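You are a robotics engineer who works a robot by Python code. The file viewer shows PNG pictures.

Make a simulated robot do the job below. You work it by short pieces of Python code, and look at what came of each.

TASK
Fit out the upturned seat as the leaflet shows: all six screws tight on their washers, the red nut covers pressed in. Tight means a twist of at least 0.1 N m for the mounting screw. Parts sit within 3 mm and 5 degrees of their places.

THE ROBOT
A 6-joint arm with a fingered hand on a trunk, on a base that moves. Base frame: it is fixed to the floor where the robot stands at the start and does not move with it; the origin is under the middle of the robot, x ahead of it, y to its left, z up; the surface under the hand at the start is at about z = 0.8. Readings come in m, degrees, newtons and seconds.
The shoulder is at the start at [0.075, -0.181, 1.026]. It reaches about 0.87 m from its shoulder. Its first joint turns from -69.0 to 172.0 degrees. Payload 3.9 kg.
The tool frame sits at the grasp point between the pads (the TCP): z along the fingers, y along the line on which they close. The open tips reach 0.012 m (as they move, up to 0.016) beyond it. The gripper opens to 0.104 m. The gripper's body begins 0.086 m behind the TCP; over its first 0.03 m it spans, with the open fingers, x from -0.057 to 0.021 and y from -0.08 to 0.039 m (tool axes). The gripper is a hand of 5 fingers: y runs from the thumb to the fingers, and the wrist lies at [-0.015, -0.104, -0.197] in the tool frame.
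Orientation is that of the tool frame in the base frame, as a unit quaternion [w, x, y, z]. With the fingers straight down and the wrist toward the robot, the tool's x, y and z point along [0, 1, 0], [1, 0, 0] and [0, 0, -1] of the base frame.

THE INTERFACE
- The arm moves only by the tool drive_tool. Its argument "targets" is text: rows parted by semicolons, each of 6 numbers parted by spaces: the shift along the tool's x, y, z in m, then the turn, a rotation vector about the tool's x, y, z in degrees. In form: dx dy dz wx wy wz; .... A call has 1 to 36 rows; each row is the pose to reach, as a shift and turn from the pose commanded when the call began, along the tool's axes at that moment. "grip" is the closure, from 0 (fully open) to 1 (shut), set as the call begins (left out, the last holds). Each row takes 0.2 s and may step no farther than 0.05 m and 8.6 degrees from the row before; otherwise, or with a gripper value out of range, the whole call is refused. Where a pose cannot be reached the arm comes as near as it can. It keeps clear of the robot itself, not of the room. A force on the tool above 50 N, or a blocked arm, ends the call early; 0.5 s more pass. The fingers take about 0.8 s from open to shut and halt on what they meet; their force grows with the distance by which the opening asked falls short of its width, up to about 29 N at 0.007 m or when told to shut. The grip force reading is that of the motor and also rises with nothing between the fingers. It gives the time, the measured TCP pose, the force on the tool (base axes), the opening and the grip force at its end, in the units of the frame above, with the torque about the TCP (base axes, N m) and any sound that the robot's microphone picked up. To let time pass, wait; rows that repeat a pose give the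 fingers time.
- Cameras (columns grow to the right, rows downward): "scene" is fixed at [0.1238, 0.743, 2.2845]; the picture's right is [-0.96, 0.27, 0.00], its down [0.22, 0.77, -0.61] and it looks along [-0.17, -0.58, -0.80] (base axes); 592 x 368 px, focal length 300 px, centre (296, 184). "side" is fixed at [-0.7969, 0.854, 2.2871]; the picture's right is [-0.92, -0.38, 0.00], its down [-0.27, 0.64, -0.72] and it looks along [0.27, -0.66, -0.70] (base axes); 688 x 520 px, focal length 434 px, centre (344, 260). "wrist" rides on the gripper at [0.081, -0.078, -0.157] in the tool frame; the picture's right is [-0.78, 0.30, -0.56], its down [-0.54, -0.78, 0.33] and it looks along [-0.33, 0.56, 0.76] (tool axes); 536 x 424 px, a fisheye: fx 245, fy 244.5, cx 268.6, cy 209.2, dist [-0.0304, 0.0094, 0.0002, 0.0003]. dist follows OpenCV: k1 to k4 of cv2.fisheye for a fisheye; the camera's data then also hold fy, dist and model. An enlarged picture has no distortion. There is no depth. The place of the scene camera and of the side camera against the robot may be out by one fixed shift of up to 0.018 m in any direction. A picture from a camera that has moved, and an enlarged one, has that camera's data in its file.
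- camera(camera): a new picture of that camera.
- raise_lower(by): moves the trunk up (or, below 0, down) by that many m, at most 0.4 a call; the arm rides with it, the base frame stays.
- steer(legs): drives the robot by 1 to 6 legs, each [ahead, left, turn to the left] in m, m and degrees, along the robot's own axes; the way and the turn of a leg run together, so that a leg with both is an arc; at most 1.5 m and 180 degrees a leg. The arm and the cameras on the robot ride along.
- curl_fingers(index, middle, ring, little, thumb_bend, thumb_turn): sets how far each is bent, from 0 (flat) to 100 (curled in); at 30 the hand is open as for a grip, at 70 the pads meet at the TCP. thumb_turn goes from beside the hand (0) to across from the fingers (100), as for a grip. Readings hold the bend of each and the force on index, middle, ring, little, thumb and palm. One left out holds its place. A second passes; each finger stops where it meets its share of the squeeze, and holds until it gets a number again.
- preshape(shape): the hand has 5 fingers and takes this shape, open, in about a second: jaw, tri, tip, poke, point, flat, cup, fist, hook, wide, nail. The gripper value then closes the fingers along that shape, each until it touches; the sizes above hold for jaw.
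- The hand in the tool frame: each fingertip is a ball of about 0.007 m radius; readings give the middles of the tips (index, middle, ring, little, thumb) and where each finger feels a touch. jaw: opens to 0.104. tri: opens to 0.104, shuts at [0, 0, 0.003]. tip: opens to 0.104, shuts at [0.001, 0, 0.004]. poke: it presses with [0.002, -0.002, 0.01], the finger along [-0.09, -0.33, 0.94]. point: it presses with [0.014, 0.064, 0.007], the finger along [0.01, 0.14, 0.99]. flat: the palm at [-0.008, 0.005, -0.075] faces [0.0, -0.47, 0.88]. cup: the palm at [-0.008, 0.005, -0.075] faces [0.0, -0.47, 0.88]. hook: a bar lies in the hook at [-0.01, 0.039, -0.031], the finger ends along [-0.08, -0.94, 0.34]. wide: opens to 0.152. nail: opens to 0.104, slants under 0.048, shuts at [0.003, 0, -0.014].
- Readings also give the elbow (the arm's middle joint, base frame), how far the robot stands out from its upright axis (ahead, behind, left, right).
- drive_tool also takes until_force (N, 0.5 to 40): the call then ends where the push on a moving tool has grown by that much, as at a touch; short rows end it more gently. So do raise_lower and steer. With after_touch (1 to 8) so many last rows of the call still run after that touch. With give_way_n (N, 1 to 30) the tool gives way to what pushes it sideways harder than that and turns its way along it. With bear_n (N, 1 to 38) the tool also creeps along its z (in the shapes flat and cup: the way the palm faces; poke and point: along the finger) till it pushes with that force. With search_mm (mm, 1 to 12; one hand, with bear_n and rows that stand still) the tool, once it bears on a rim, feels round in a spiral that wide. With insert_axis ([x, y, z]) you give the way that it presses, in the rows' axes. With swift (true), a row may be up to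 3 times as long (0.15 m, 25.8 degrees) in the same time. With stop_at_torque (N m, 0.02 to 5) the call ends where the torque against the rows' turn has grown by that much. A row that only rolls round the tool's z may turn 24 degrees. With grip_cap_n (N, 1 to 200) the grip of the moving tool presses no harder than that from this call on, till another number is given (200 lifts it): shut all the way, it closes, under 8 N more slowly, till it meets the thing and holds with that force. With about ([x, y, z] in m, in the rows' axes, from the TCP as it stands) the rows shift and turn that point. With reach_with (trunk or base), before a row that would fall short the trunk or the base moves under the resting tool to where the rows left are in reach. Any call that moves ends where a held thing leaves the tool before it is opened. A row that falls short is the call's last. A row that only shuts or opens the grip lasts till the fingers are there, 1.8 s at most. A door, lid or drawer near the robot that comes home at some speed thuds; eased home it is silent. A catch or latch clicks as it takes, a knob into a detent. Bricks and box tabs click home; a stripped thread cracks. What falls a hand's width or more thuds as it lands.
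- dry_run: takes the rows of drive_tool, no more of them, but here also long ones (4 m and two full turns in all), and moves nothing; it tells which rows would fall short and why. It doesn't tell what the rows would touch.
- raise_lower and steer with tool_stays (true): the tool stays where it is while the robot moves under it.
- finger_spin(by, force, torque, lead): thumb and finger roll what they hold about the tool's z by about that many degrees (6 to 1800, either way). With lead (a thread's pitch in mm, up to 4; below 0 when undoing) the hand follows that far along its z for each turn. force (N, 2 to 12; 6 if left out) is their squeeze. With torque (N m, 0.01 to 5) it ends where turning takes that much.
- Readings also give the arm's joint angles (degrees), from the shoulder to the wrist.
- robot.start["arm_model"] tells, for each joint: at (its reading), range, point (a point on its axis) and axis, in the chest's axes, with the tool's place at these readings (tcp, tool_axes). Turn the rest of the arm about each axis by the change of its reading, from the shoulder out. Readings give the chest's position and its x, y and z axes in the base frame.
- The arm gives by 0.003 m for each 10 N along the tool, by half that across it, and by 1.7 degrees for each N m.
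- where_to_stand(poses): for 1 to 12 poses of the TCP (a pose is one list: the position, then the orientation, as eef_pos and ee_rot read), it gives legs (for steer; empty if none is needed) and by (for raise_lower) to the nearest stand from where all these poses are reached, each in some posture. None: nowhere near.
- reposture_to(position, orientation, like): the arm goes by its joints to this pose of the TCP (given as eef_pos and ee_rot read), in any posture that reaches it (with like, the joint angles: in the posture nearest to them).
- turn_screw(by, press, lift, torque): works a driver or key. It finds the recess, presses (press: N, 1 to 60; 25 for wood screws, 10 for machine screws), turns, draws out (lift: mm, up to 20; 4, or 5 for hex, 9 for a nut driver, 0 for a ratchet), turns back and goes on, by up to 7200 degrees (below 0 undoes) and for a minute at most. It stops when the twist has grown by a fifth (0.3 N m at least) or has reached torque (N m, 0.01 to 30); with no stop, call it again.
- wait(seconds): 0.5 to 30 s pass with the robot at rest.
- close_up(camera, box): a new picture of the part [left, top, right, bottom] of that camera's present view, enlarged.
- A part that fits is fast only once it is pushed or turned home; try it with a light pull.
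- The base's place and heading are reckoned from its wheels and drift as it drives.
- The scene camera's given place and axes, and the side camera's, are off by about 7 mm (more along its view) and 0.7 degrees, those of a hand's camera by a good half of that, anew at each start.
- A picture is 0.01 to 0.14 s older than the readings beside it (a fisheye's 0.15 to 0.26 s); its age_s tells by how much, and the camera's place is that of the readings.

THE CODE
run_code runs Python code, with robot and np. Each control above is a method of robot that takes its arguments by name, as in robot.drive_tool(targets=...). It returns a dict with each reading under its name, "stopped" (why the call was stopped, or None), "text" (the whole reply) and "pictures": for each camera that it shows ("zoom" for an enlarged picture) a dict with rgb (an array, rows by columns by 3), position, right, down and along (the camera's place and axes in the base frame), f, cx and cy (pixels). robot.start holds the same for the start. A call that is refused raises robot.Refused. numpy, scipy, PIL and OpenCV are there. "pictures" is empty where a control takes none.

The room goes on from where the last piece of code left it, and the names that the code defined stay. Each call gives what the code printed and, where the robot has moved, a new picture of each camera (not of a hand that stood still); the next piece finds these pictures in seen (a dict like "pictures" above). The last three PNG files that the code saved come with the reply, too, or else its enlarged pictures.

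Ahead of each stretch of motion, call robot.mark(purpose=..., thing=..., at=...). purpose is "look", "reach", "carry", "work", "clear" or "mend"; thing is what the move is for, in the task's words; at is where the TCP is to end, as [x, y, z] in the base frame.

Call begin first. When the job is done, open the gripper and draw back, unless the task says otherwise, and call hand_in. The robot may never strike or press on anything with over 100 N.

Request:
begin()

```text
The code runs in /workdir/runs/start0.
clock: 0.0
eef_pos: [0.2977, -0.5801, 1.1639]
ee_rot: [-0.002, 0.707, 0.707, 0.0]
force: [0.1, 0.5, 0.6]
wrist_torque: [0.03, 0.02, 0.0]
grip_width: 0.1034
grip_force: 0.0
shape: jaw
bend: [30.0, 30.0, 30.0, 30.0, 30.0, 97.0]
finger forces: [0.0, 0.0, 0.1, 0.0, 0.0, 0.0]
fingertips: [[0.0065, 0.0573, 0.0029], [-0.011, 0.0595, 0.0038], [-0.0283, 0.0588, -0.0003], [-0.043, 0.0571, -0.019], [0.0004, -0.0583, 0.0012]]
joint angles: [61.4, 112.7, 0.0, 86.9, 112.0, -101.2, -3.0]
elbow: [0.0022, -0.4877, 1.1364]
trunk travel left (down, up): [-0.146, 0.311]
robot x, y, heading: [0.0029, 0.0011, -0.0]
stands out: [0.374, 0.284, 0.284, 0.644]
chest position: [0.0375, -0.004, 1.0353]
chest axes: [[0.9683, 0.0011, -0.2499], [0.0, 1.0, 0.0044], [0.2499, -0.0042, 0.9683]]
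at 0 s; pictures: scene, wrist, side
```

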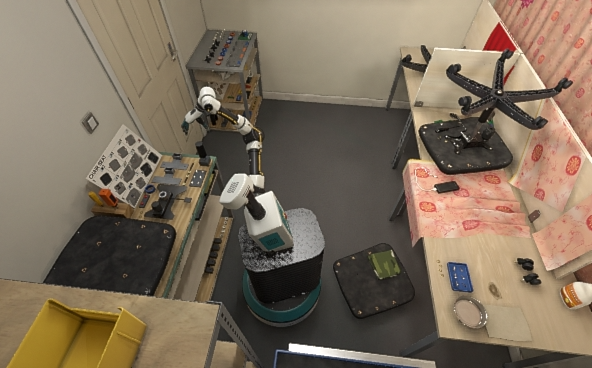

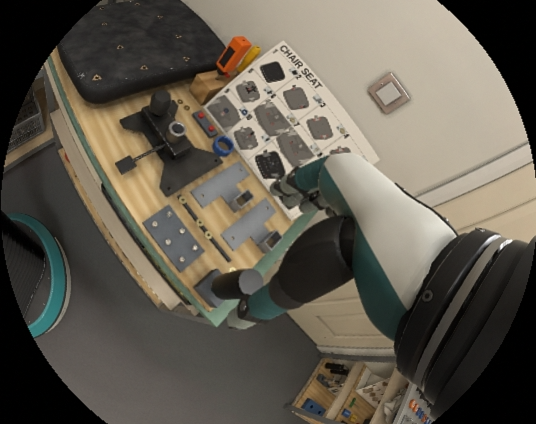

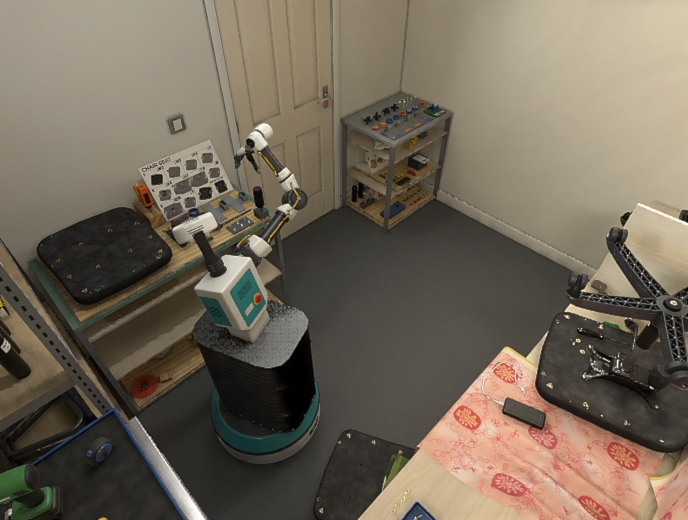

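```python
from PIL import Image
import os
def save(p,name,scale=1):
    im=Image.fromarray(p['rgb'].astype('uint8'))
    if scale!=1: im=im.resize((int(im.width*scale),int(im.height*scale)),Image.LANCZOS)
    im.save(name)
r=robot.close_up(camera='wrist',box=[200,30,390,220]); print(r['text']); z=r['pictures']['zoom']; print(z['rgb'].shape,{k:v for k,v in z.items() if k!='rgb'}); save(z,'a.png')
r=robot.close_up(camera='scene',box=[80,115,170,215]); z=r['pictures']['zoom']; save(z,'b.png')
r=robot.close_up(camera='side',box=[130,130,240,230]); z=r['pictures']['zoom']; save(z,'c.png')
print(robot.start.keys()); print(robot.start['arm_model'])
```

```text
2.00 times; it has an f, cx and cy of its own
(536, 536, 3) {'position': array([ 0.2208, -0.502 ,  1.32  ]), 'right': array([ 0.2985, -0.7763,  0.5553]), 'down': array([-0.7774, -0.5353, -0.3305]), 'along': array([ 0.5537, -0.333 , -0.7632]), 'f': 489.2, 'cx': 184.0, 'cy': 512.0, 'age_s': 0.227}
dict_keys(['stopped', 'text', 'clock', 'eef_pos', 'ee_rot', 'force', 'wrist_torque', 'grip_width', 'grip_force', 'shape', 'bend', 'finger forces', 'fingertips', 'joint angles', 'elbow', 'trunk travel left (down, up)', 'robot x, y, heading', 'stands out', 'chest position', 'chest axes', 'pictures', 'arm_model'])
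{'at': [61.38, 112.68, 0.0, 86.94, 112.04, -101.21, -3.02], 'range': [[-66.0, 170.0], [-23.0, 147.0], [0.0, 0.0], [2.0, 144.0], [-164.0, 164.0], [-115.0, 115.0], [-172.0, 172.0]], 'point': [[0.0387, -0.1071, 0.0013], [0.0386, -0.1768, 0.0016], [0.0049, -0.2683, 0.0203], [-0.0595, -0.4817, 0.0902], [-0.0258, -0.5136, 0.1804], [0.0667, -0.5848, 0.3611], [0.1097, -0.5851, 0.3268]], 'axis': [[-0.0011, -1.0, 0.0042], [-0.4782, -0.0032, -0.8782], [0.0, 0.0, 0.0], [-0.8099, 0.3884, 0.4396], [0.4595, -0.0459, 0.887], [-0.0342, -0.9988, -0.034], [0.7813, -0.0055, -0.6242]], 'slides': [False, False, False, False, False, False, False], 'tcp': [0.2169, -0.5711, 0.1959], 'tool_axes': [[0.0013, 1.0, -0.0072], [0.9687, 0.0006, 0.2483], [0.2483, -0.0073, -0.9687]]}
at 0 s; pictures: a.png, b.png, c.png
```

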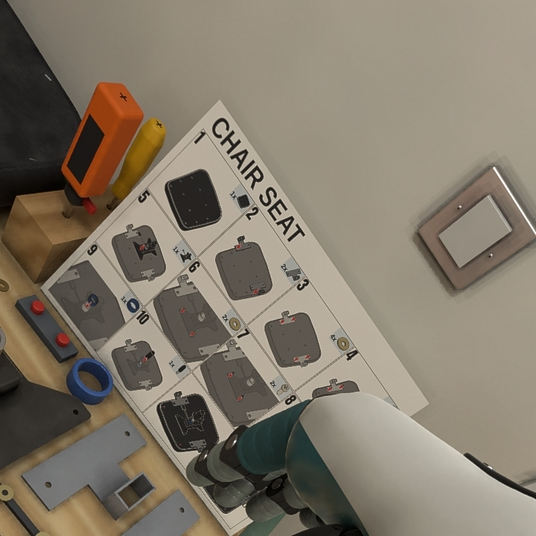

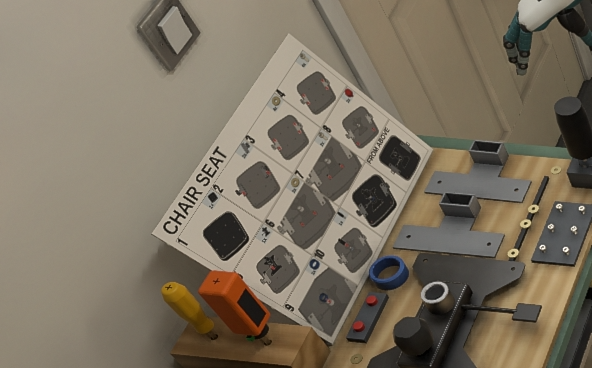

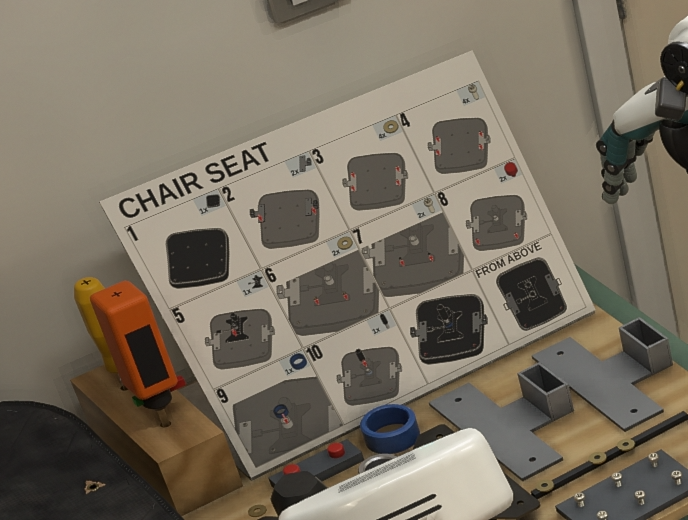

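```python
def zoom(cam,box,name=None,scale=1):
    r=robot.close_up(camera=cam,box=box); z=r['pictures']['zoom']
    if name: save(z,name,scale)
    return z
z=zoom('side',[142,148,192,192],'a.png',1.5)
z=zoom('side',[175,140,225,184],'b.png',1.5)
z=zoom('side',[155,178,205,222],'c.png',1.5)
print(z['rgb'].shape,z['f'])
```

```text
(520, 688, 3) 5128.8
at 0 s; pictures: a.png, b.png, c.png
```

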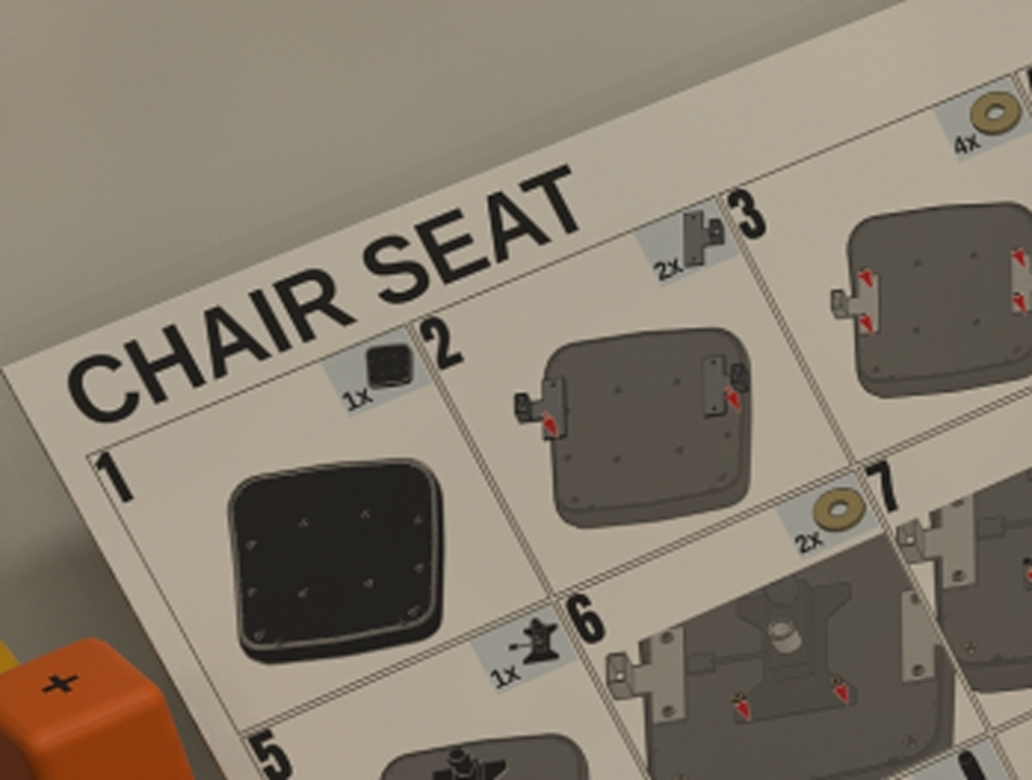

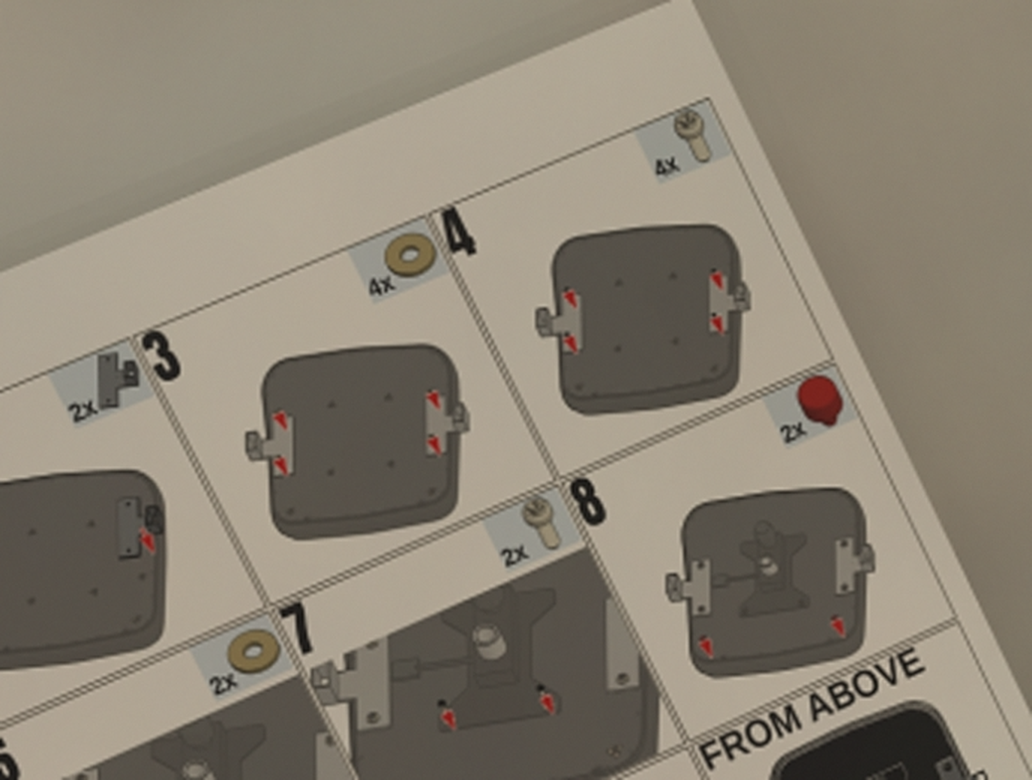

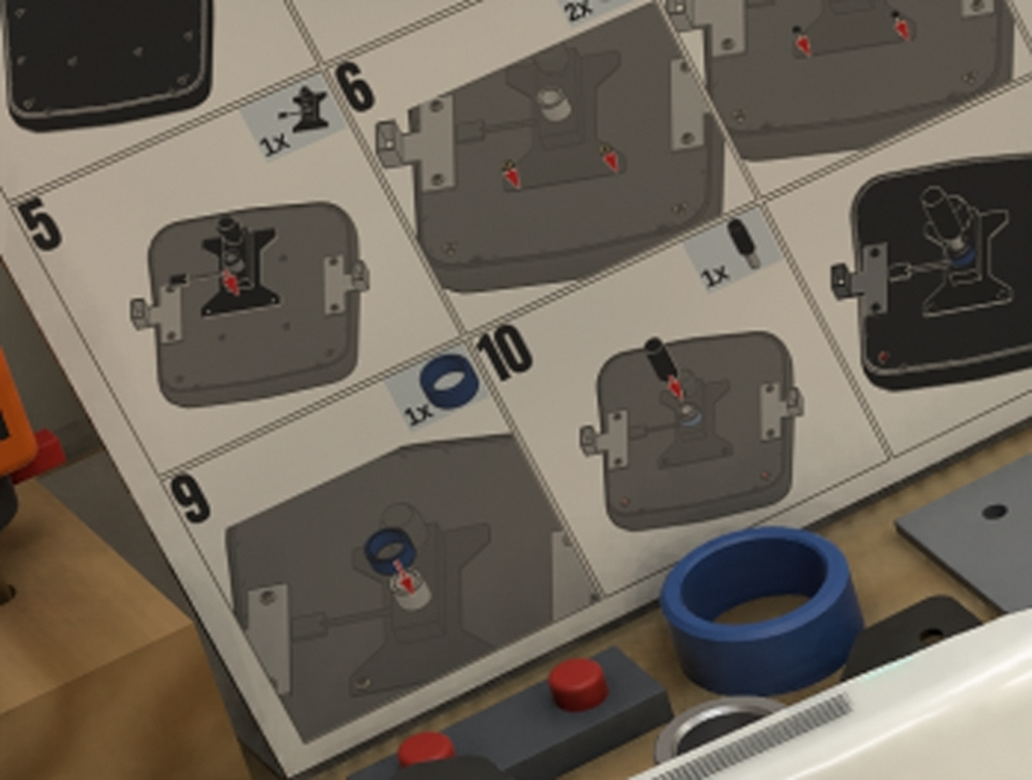

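```python
z=zoom('side',[195,168,235,202],'a.png',1.5)
z=zoom('scene',[40,205,190,300],'b.png',2)
z=zoom('scene',[130,140,230,225],'c.png',2)
```

```text
at 0 s; pictures: a.png, b.png, c.png
```

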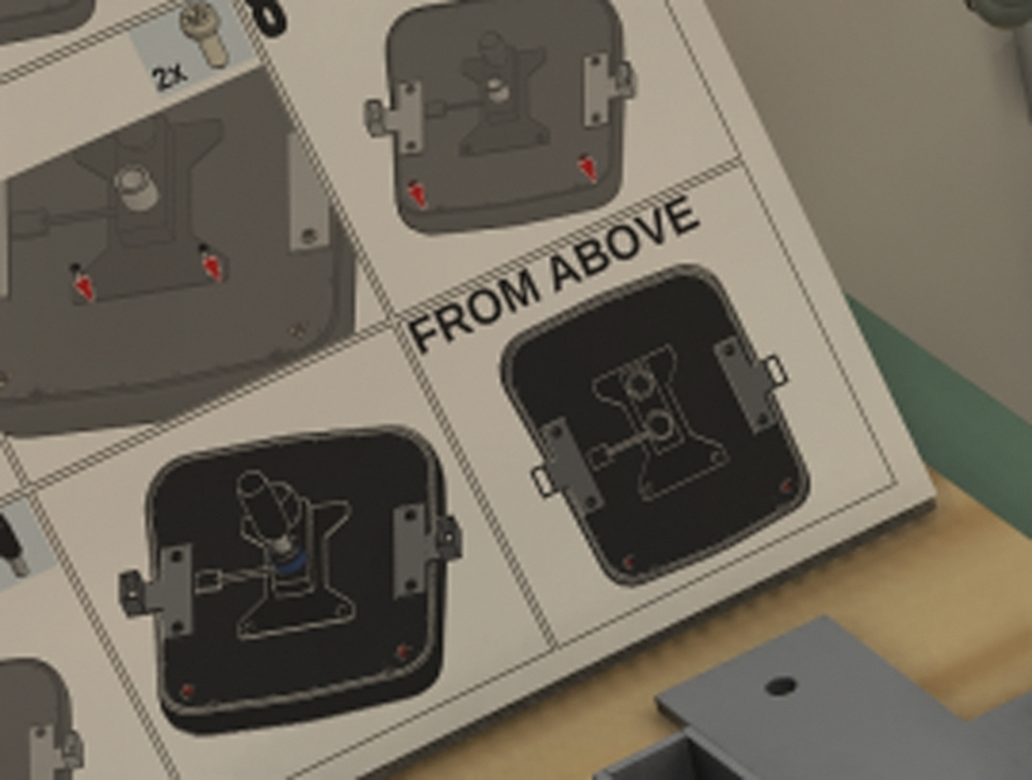

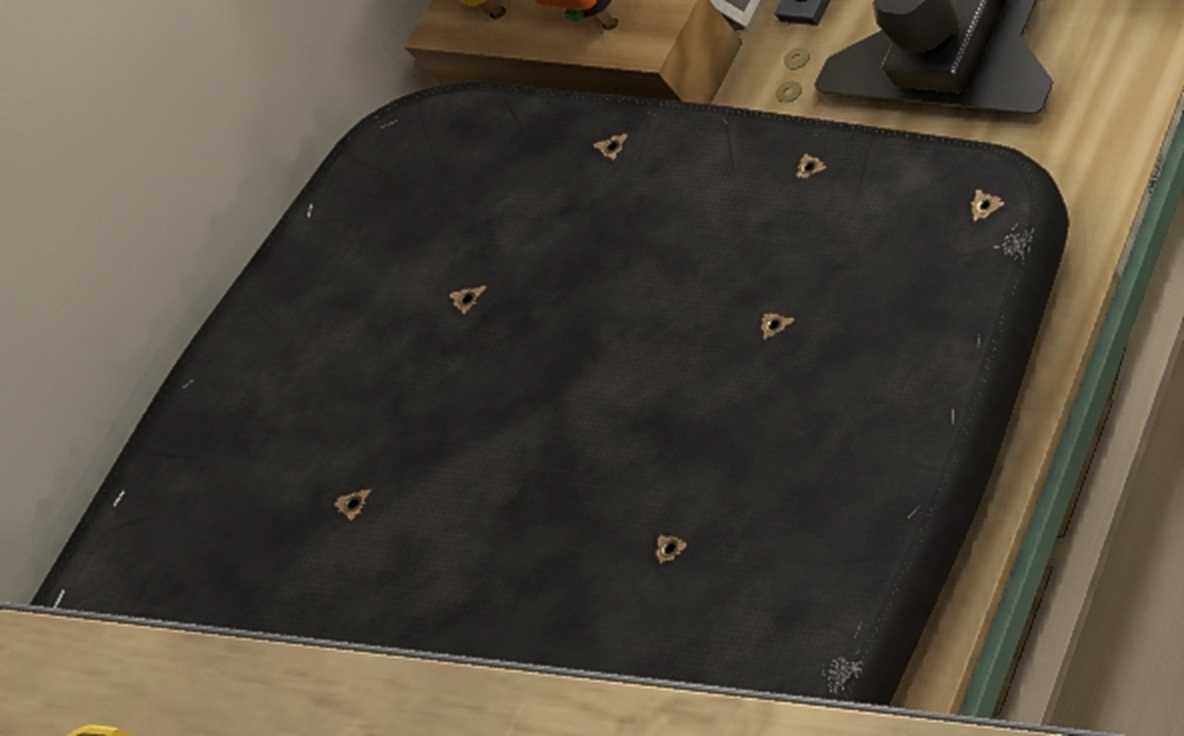

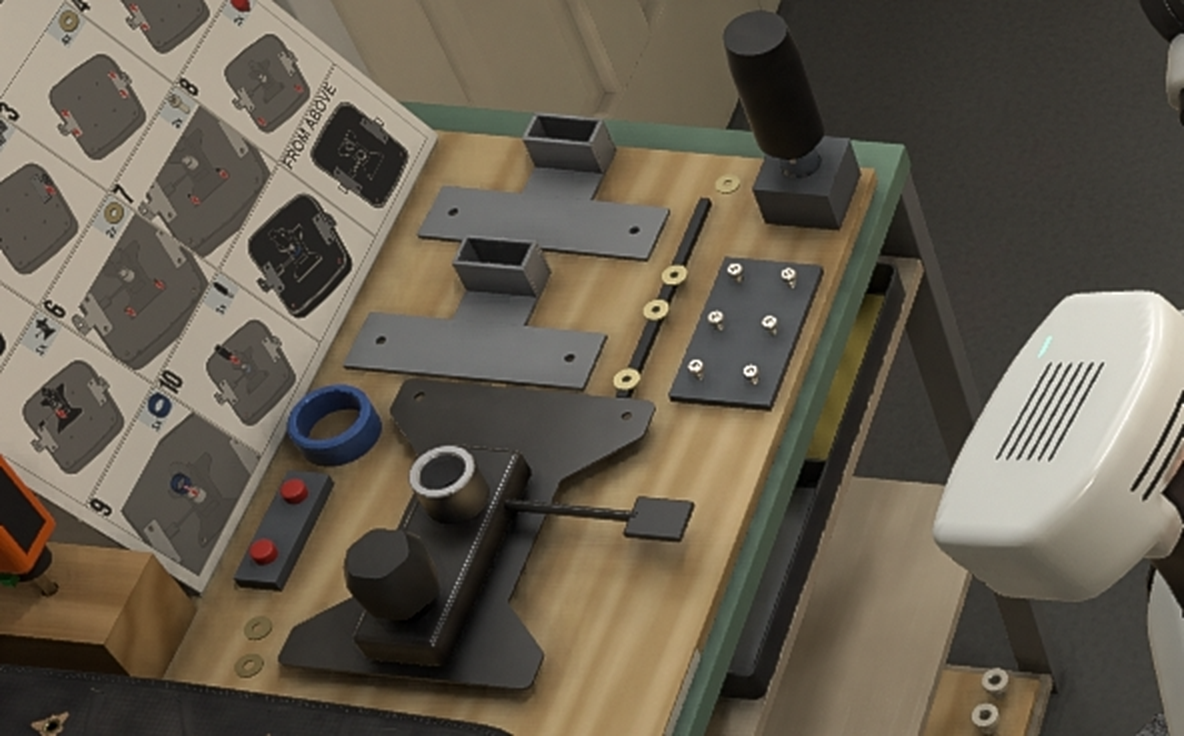

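```python
z=zoom('wrist',[130,160,290,320],'a.png',2)
z=zoom('wrist',[100,70,260,210],'b.png',2)
z=zoom('side',[30,200,180,310],'c.png',1.5)
```

```text
at 0 s; pictures: a.png, b.png, c.png
```

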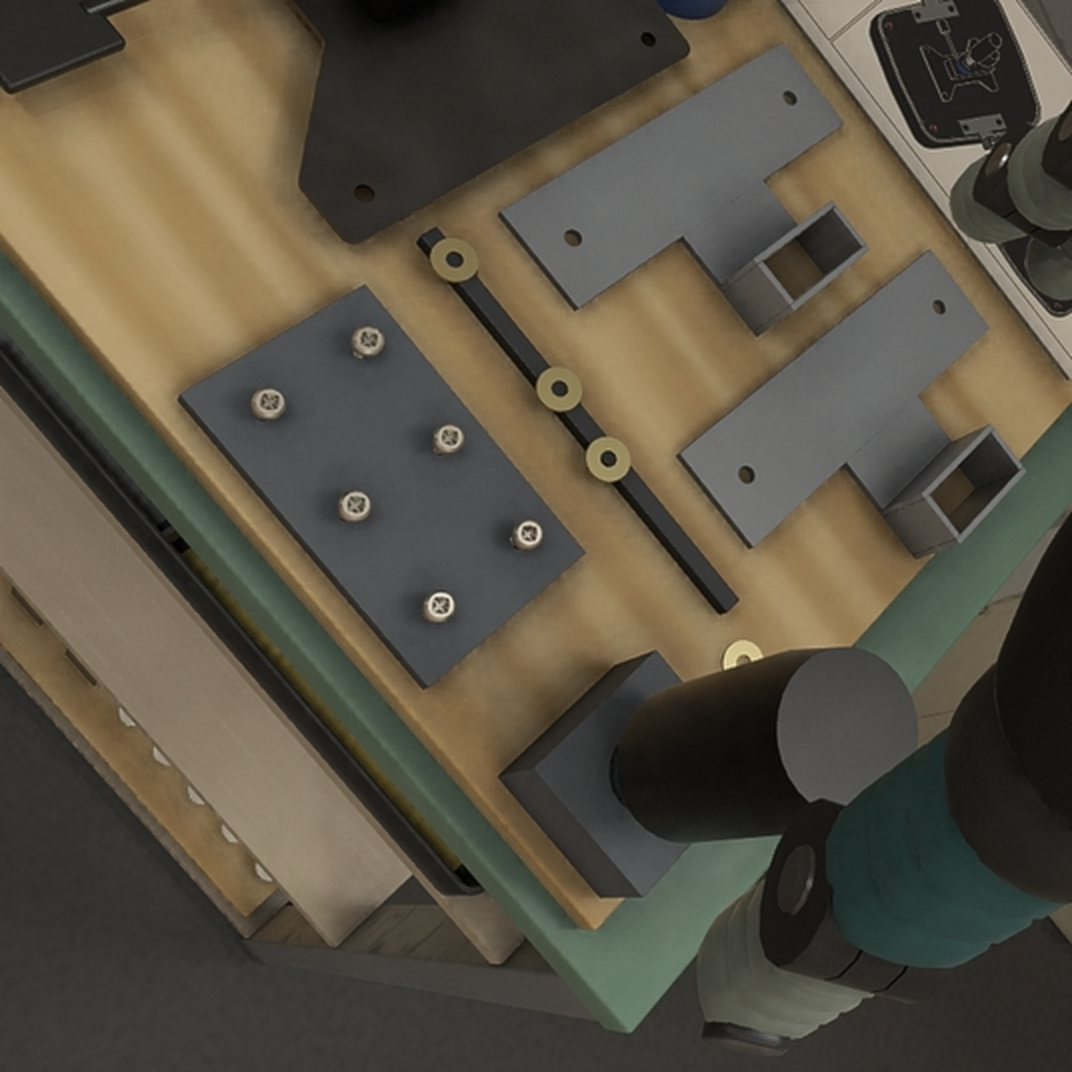

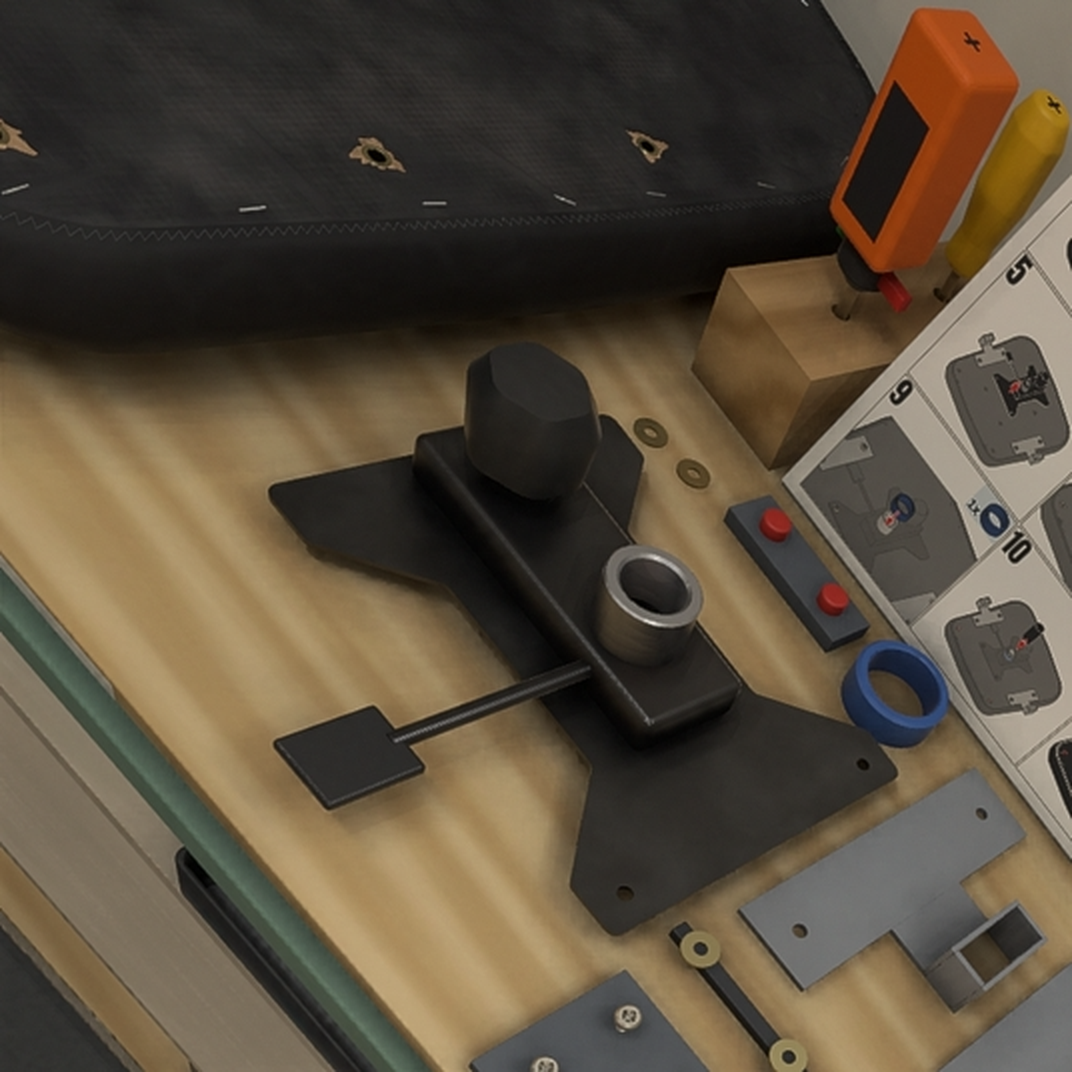

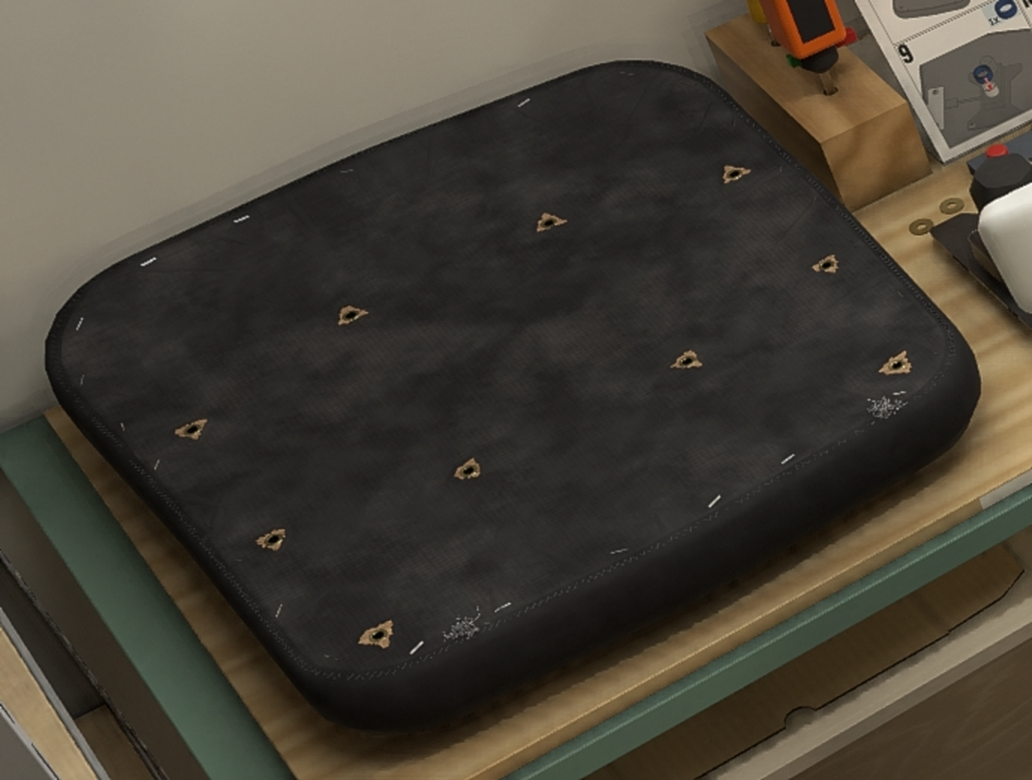

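```python
import cv2, pickle
from scipy.spatial.transform import Rotation as Rot
np.set_printoptions(precision=4,suppress=True,linewidth=160)
def ray(p,u,v):
    if p.get('model')=='fisheye' or 'dist' in p:
        K=np.array([[p['f'],0,p['cx']],[0,p.get('fy',p['f']),p['cy']],[0,0,1]])
        x,y=cv2.fisheye.undistortPoints(np.array([[[u,v]]],float),K,np.array(p['dist'],float))[0,0]
    else:
        x=(u-p['cx'])/p['f']; y=(v-p['cy'])/p['f']
    d=np.array(p['right'])*x+np.array(p['down'])*y+np.array(p['along'])
    return np.array(p['position'],float),d/np.linalg.norm(d)
def onz(p,u,v,z):
    o,d=ray(p,u,v); return o+d*(z-o[2])/d[2]
def tri(rays):
    A=np.zeros((3,3));b=np.zeros(3)
    for o,d in rays:
        M=np.eye(3)-np.outer(d,d);A+=M;b+=M@o
    X=np.linalg.solve(A,b)
    return X,[round(float(np.linalg.norm(np.cross(X-o,d)))*1000,1) for o,d in rays]
def proj(p,X):
    v=np.array(X)-p['position']; c=np.array([v@p['right'],v@p['down'],v@p['along']])
    if 'dist' in p:
        K=np.array([[p['f'],0,p['cx']],[0,p.get('fy',p['f']),p['cy']],[0,0,1]])
        return cv2.fisheye.projectPoints(c.reshape(1,1,3),np.zeros(3),np.zeros(3),K,np.array(p['dist'],float))[0][0,0]
    return np.array([p['cx']+p['f']*c[0]/c[2],p['cy']+p['f']*c[1]/c[2]])
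print({k:v for k,v in robot.start['pictures']['wrist'].items() if k!='rgb'})
Zs_seat=zoom('scene',[40,205,190,300]); Zs_parts=zoom('scene',[130,140,230,225])
Zw1=zoom('wrist',[130,160,290,320]); Zw2=zoom('wrist',[100,70,260,210]); Zd_seat=zoom('side',[30,200,180,310])
def R_(p,u,v,s): return ray(p,(u+.5)/s-.5,(v+.5)/s-.5)
H={'BR_far':((612,146),(735,174),(647,147)),'BR_near':((809,166),(827,264),(375,154)),'CR':((985,205),(897,364),None),
 'MR_far':((467,298),(548,222),None),'MR_near':((774,325),(687,360),None),'ML_far':((353,503),(351,314),None),'ML_near':((670,548),(468,469),None)}
for k,(a,b,c) in H.items():
    rs=[R_(Zs_seat,*a,2),R_(Zd_seat,*b,1.5)]
    print(k,tri(rs), tri(rs+[R_(Zw2,*c,2)]) if c else '')
P={'br1_far':((381,340),(790,97)),'br1_near':((570,357),(573,237)),'br2_far':((453,212),(938,306)),'br2_near':((634,230),(746,474)),
'mech_far':((420,396),(648,39)),'mech_near':((627,415),(364,192)),'w1':((627,379),(454,259)),'w2':((656,309),(559,388)),'w3':((675,274),(608,459)),'w4':((727,184),(744,662)),
's1':((696,367),(368,341)),'s2':((715,317),(449,438)),'s3':((735,270),(528,535)),'s4':((750,371),(268,403)),'s5':((769,323),(355,505)),'s6':((788,274),(439,606)),'lift':((756,35),(848,726))}
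for k,(a,b) in P.items(): print(k,tri([R_(Zs_parts,*a,2),R_(Zw1,*b,2)]))
P={'w5':((258,627),(693,473)),'w6':((249,665),(650,433)),'c1':((293,488),(834,596)),'c2':((263,549),(776,521)),'ring':((334,415),(902,685)),'sock':((442,471),(653,586)),'knob':((383,560),(531,381))}
for k,(a,b) in P.items(): print(k,tri([R_(Zs_parts,*a,2),R_(Zw2,*b,2)]))
```

```text
{'position': array([ 0.2208, -0.502 ,  1.32  ]), 'right': array([ 0.2985, -0.7763,  0.5553]), 'down': array([-0.7774, -0.5353, -0.3305]), 'along': array([ 0.5537, -0.333 , -0.7632]), 'f': 245.0, 'cx': 268.6, 'cy': 209.2, 'fy': 244.5, 'dist': array([-0.0304,  0.0094,  0.0002,  0.0003]), 'model': 'fisheye', 'age_s': 0.227}
BR_far (array([ 0.8241, -0.3027,  0.8804]), [11.1, 11.1]) (array([ 0.804 , -0.283 ,  0.9009]), [12.0, 14.2, 7.6])
BR_near (array([ 0.6913, -0.2469,  0.8828]), [10.8, 10.8]) (array([ 0.6743, -0.2296,  0.9024]), [12.2, 13.2, 6.6])
CR (array([ 0.5747, -0.181 ,  0.8851]), [10.5, 10.5]) 
MR_far (array([ 0.9048, -0.2037,  0.8857]), [11.3, 11.3]) 
MR_near (array([ 0.7087, -0.1272,  0.8866]), [11.1, 11.1]) 
ML_far (array([ 0.9558, -0.0725,  0.8884]), [11.8, 11.8]) 
ML_near (array([0.7627, 0.0139, 0.8915]), [11.1, 11.1]) 
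br1_far (array([ 0.6474, -0.6067,  0.8129]), [3.9, 3.9])
br1_near (array([ 0.5155, -0.5525,  0.8145]), [4.7, 4.7])
br2_far (array([ 0.597 , -0.7227,  0.8087]), [3.9, 3.9])
br2_near (array([ 0.4654, -0.6665,  0.8101]), [4.9, 4.9])
mech_far (array([ 0.6157, -0.5347,  0.8264]), [4.4, 4.4])
mech_near (array([ 0.4753, -0.4768,  0.8289]), [4.9, 4.9])
w1 (array([ 0.4759, -0.5173,  0.8192]), [4.9, 4.9])
w2 (array([ 0.4522, -0.5777,  0.8182]), [5.1, 5.1])
w3 (array([ 0.437 , -0.6085,  0.8172]), [5.0, 5.0])
w4 (array([ 0.3956, -0.7007,  0.8041]), [5.3, 5.3])
s1 (array([ 0.4257, -0.5078,  0.8279]), [5.3, 5.3])
s2 (array([ 0.409 , -0.5502,  0.8279]), [5.6, 5.6])
s3 (array([ 0.3921, -0.5931,  0.8257]), [5.6, 5.6])
s4 (array([ 0.388 , -0.492 ,  0.8303]), [6.0, 6.0])
s5 (array([ 0.3718, -0.5344,  0.828 ]), [5.9, 5.9])
s6 (array([ 0.3543, -0.5766,  0.8286]), [6.0, 6.0])
lift (array([ 0.3352, -0.6714,  0.9753]), [3.1, 3.1])
w5 (array([ 0.7246, -0.3759,  0.8139]), [4.8, 4.8])
w6 (array([ 0.7295, -0.3472,  0.8134]), [4.9, 4.9])
c1 (array([ 0.6983, -0.473 ,  0.8307]), [4.4, 4.4])
c2 (array([ 0.7164, -0.426 ,  0.8313]), [4.3, 4.3])
ring (array([ 0.6721, -0.529 ,  0.8327]), [3.4, 3.4])
sock (array([ 0.5816, -0.4139,  0.8868]), [4.3, 4.3])
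knob (array([ 0.6112, -0.3329,  0.912 ]), [3.1, 3.1])
at 0 s; pictures: 016_zoom.png, 017_zoom.png, 018_zoom.png
```

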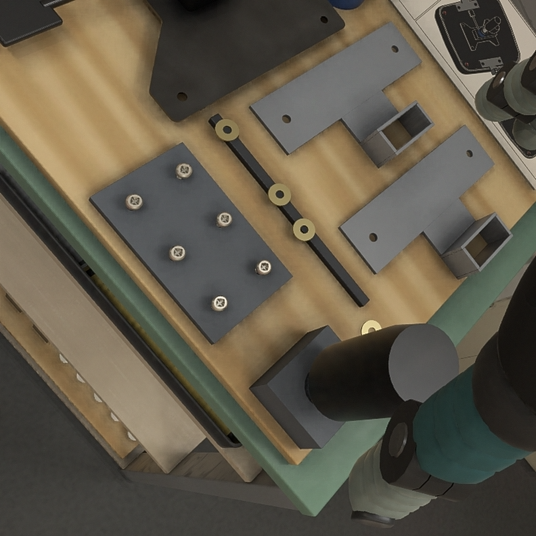

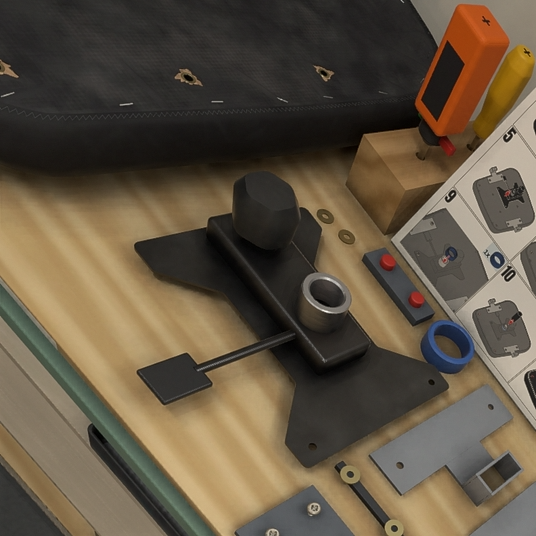

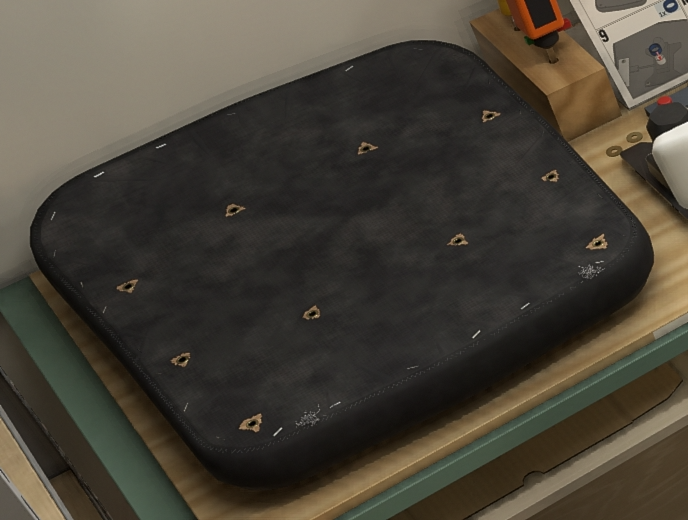

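```python
Zw3=zoom('wrist',[190,25,270,105],'a.png',2)
Zd3=zoom('side',[125,175,175,230],'b.png',1.5)
Zs3=zoom('scene',[82,180,137,222],'c.png',2)
```

```text
at 0 s; pictures: a.png, b.png, c.png
```

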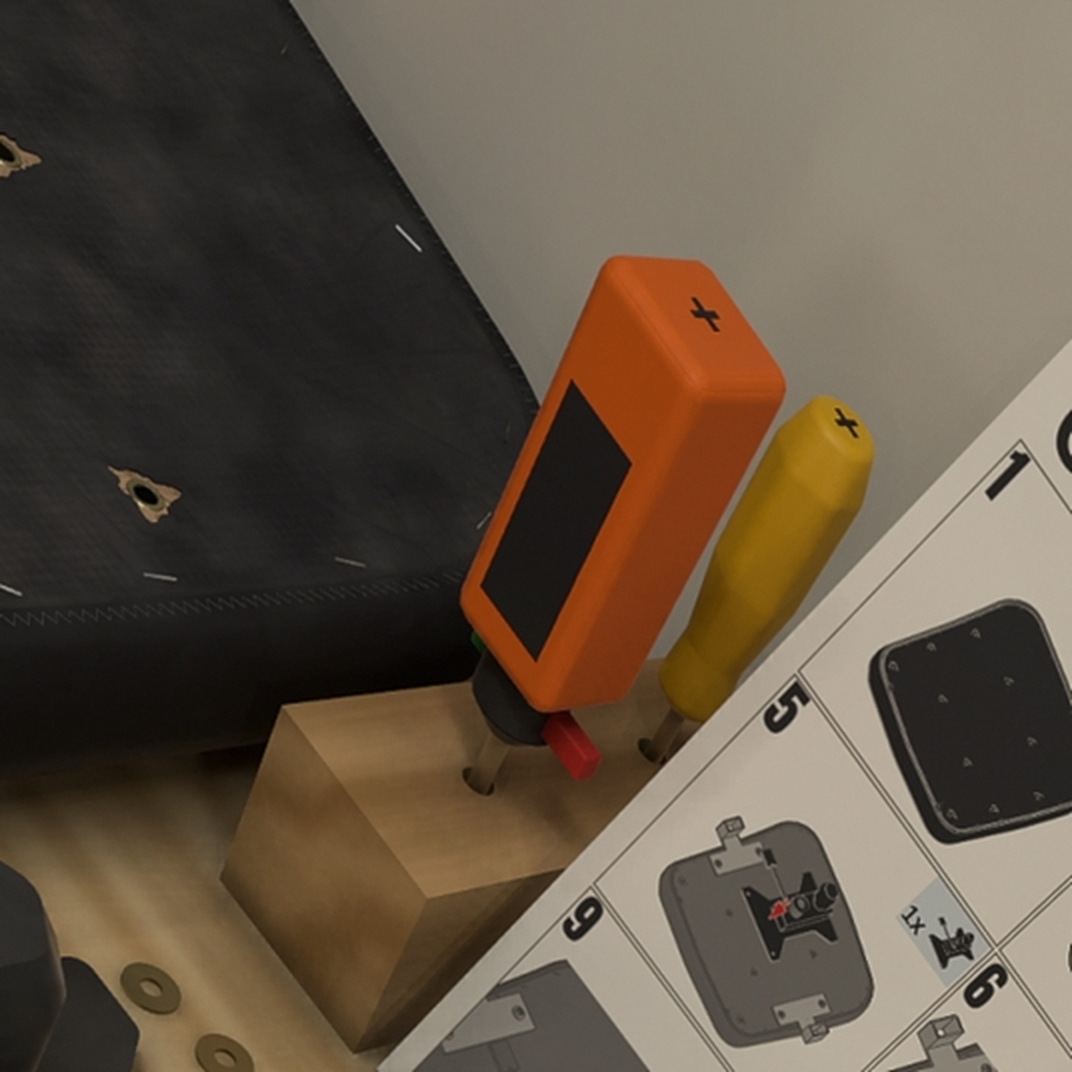

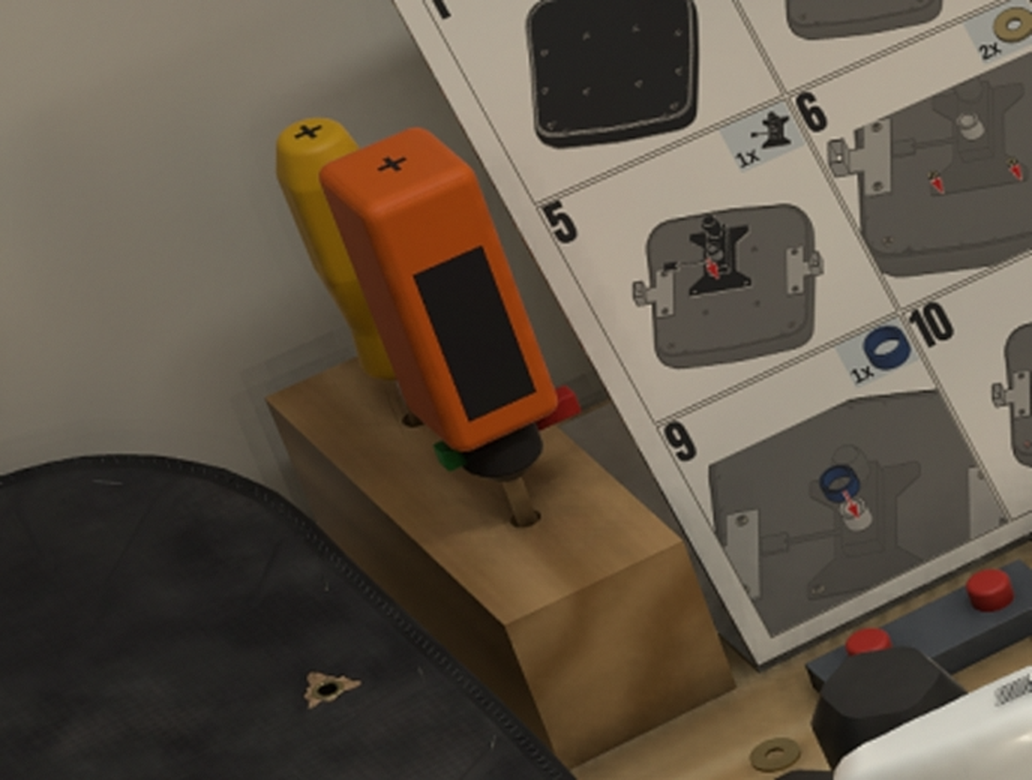

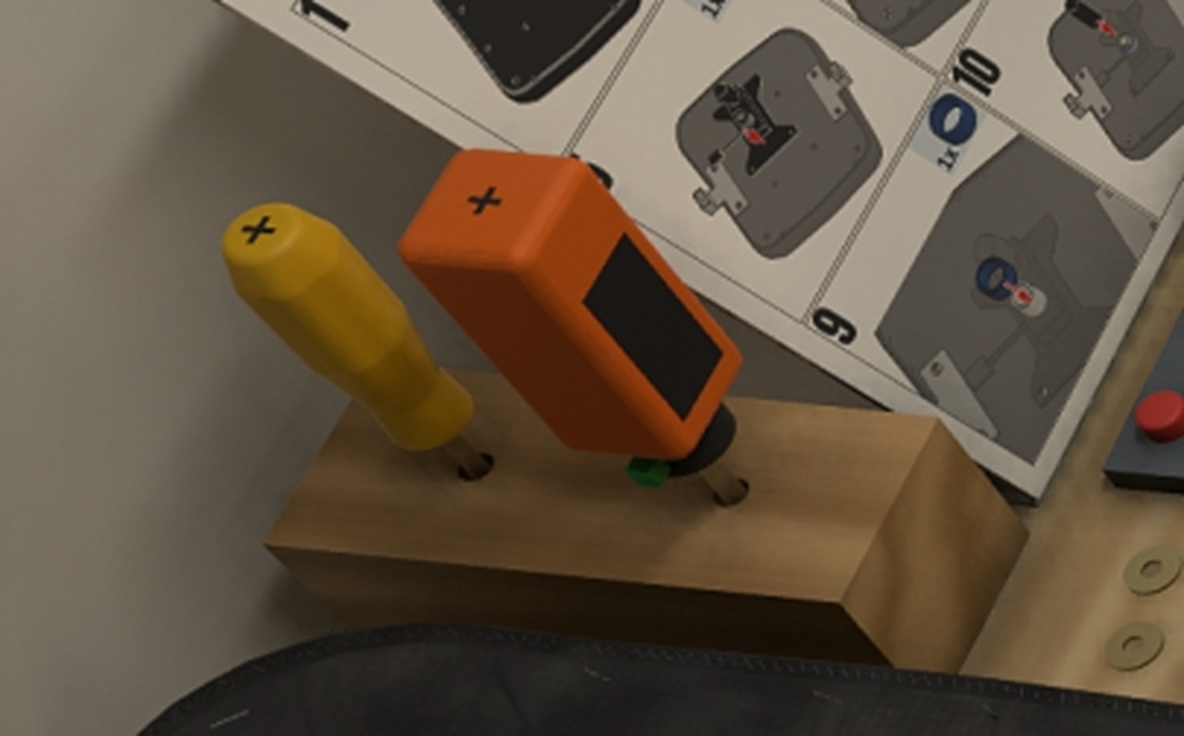

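```python
Zw4=zoom('wrist',[175,90,245,160],'a.png',2)
Zw5=zoom('wrist',[145,190,225,270],'b.png',2)
Zd4=zoom('side',[215,178,285,242],'c.png',1.5)
```

```text
at 0 s; pictures: a.png, b.png, c.png
```

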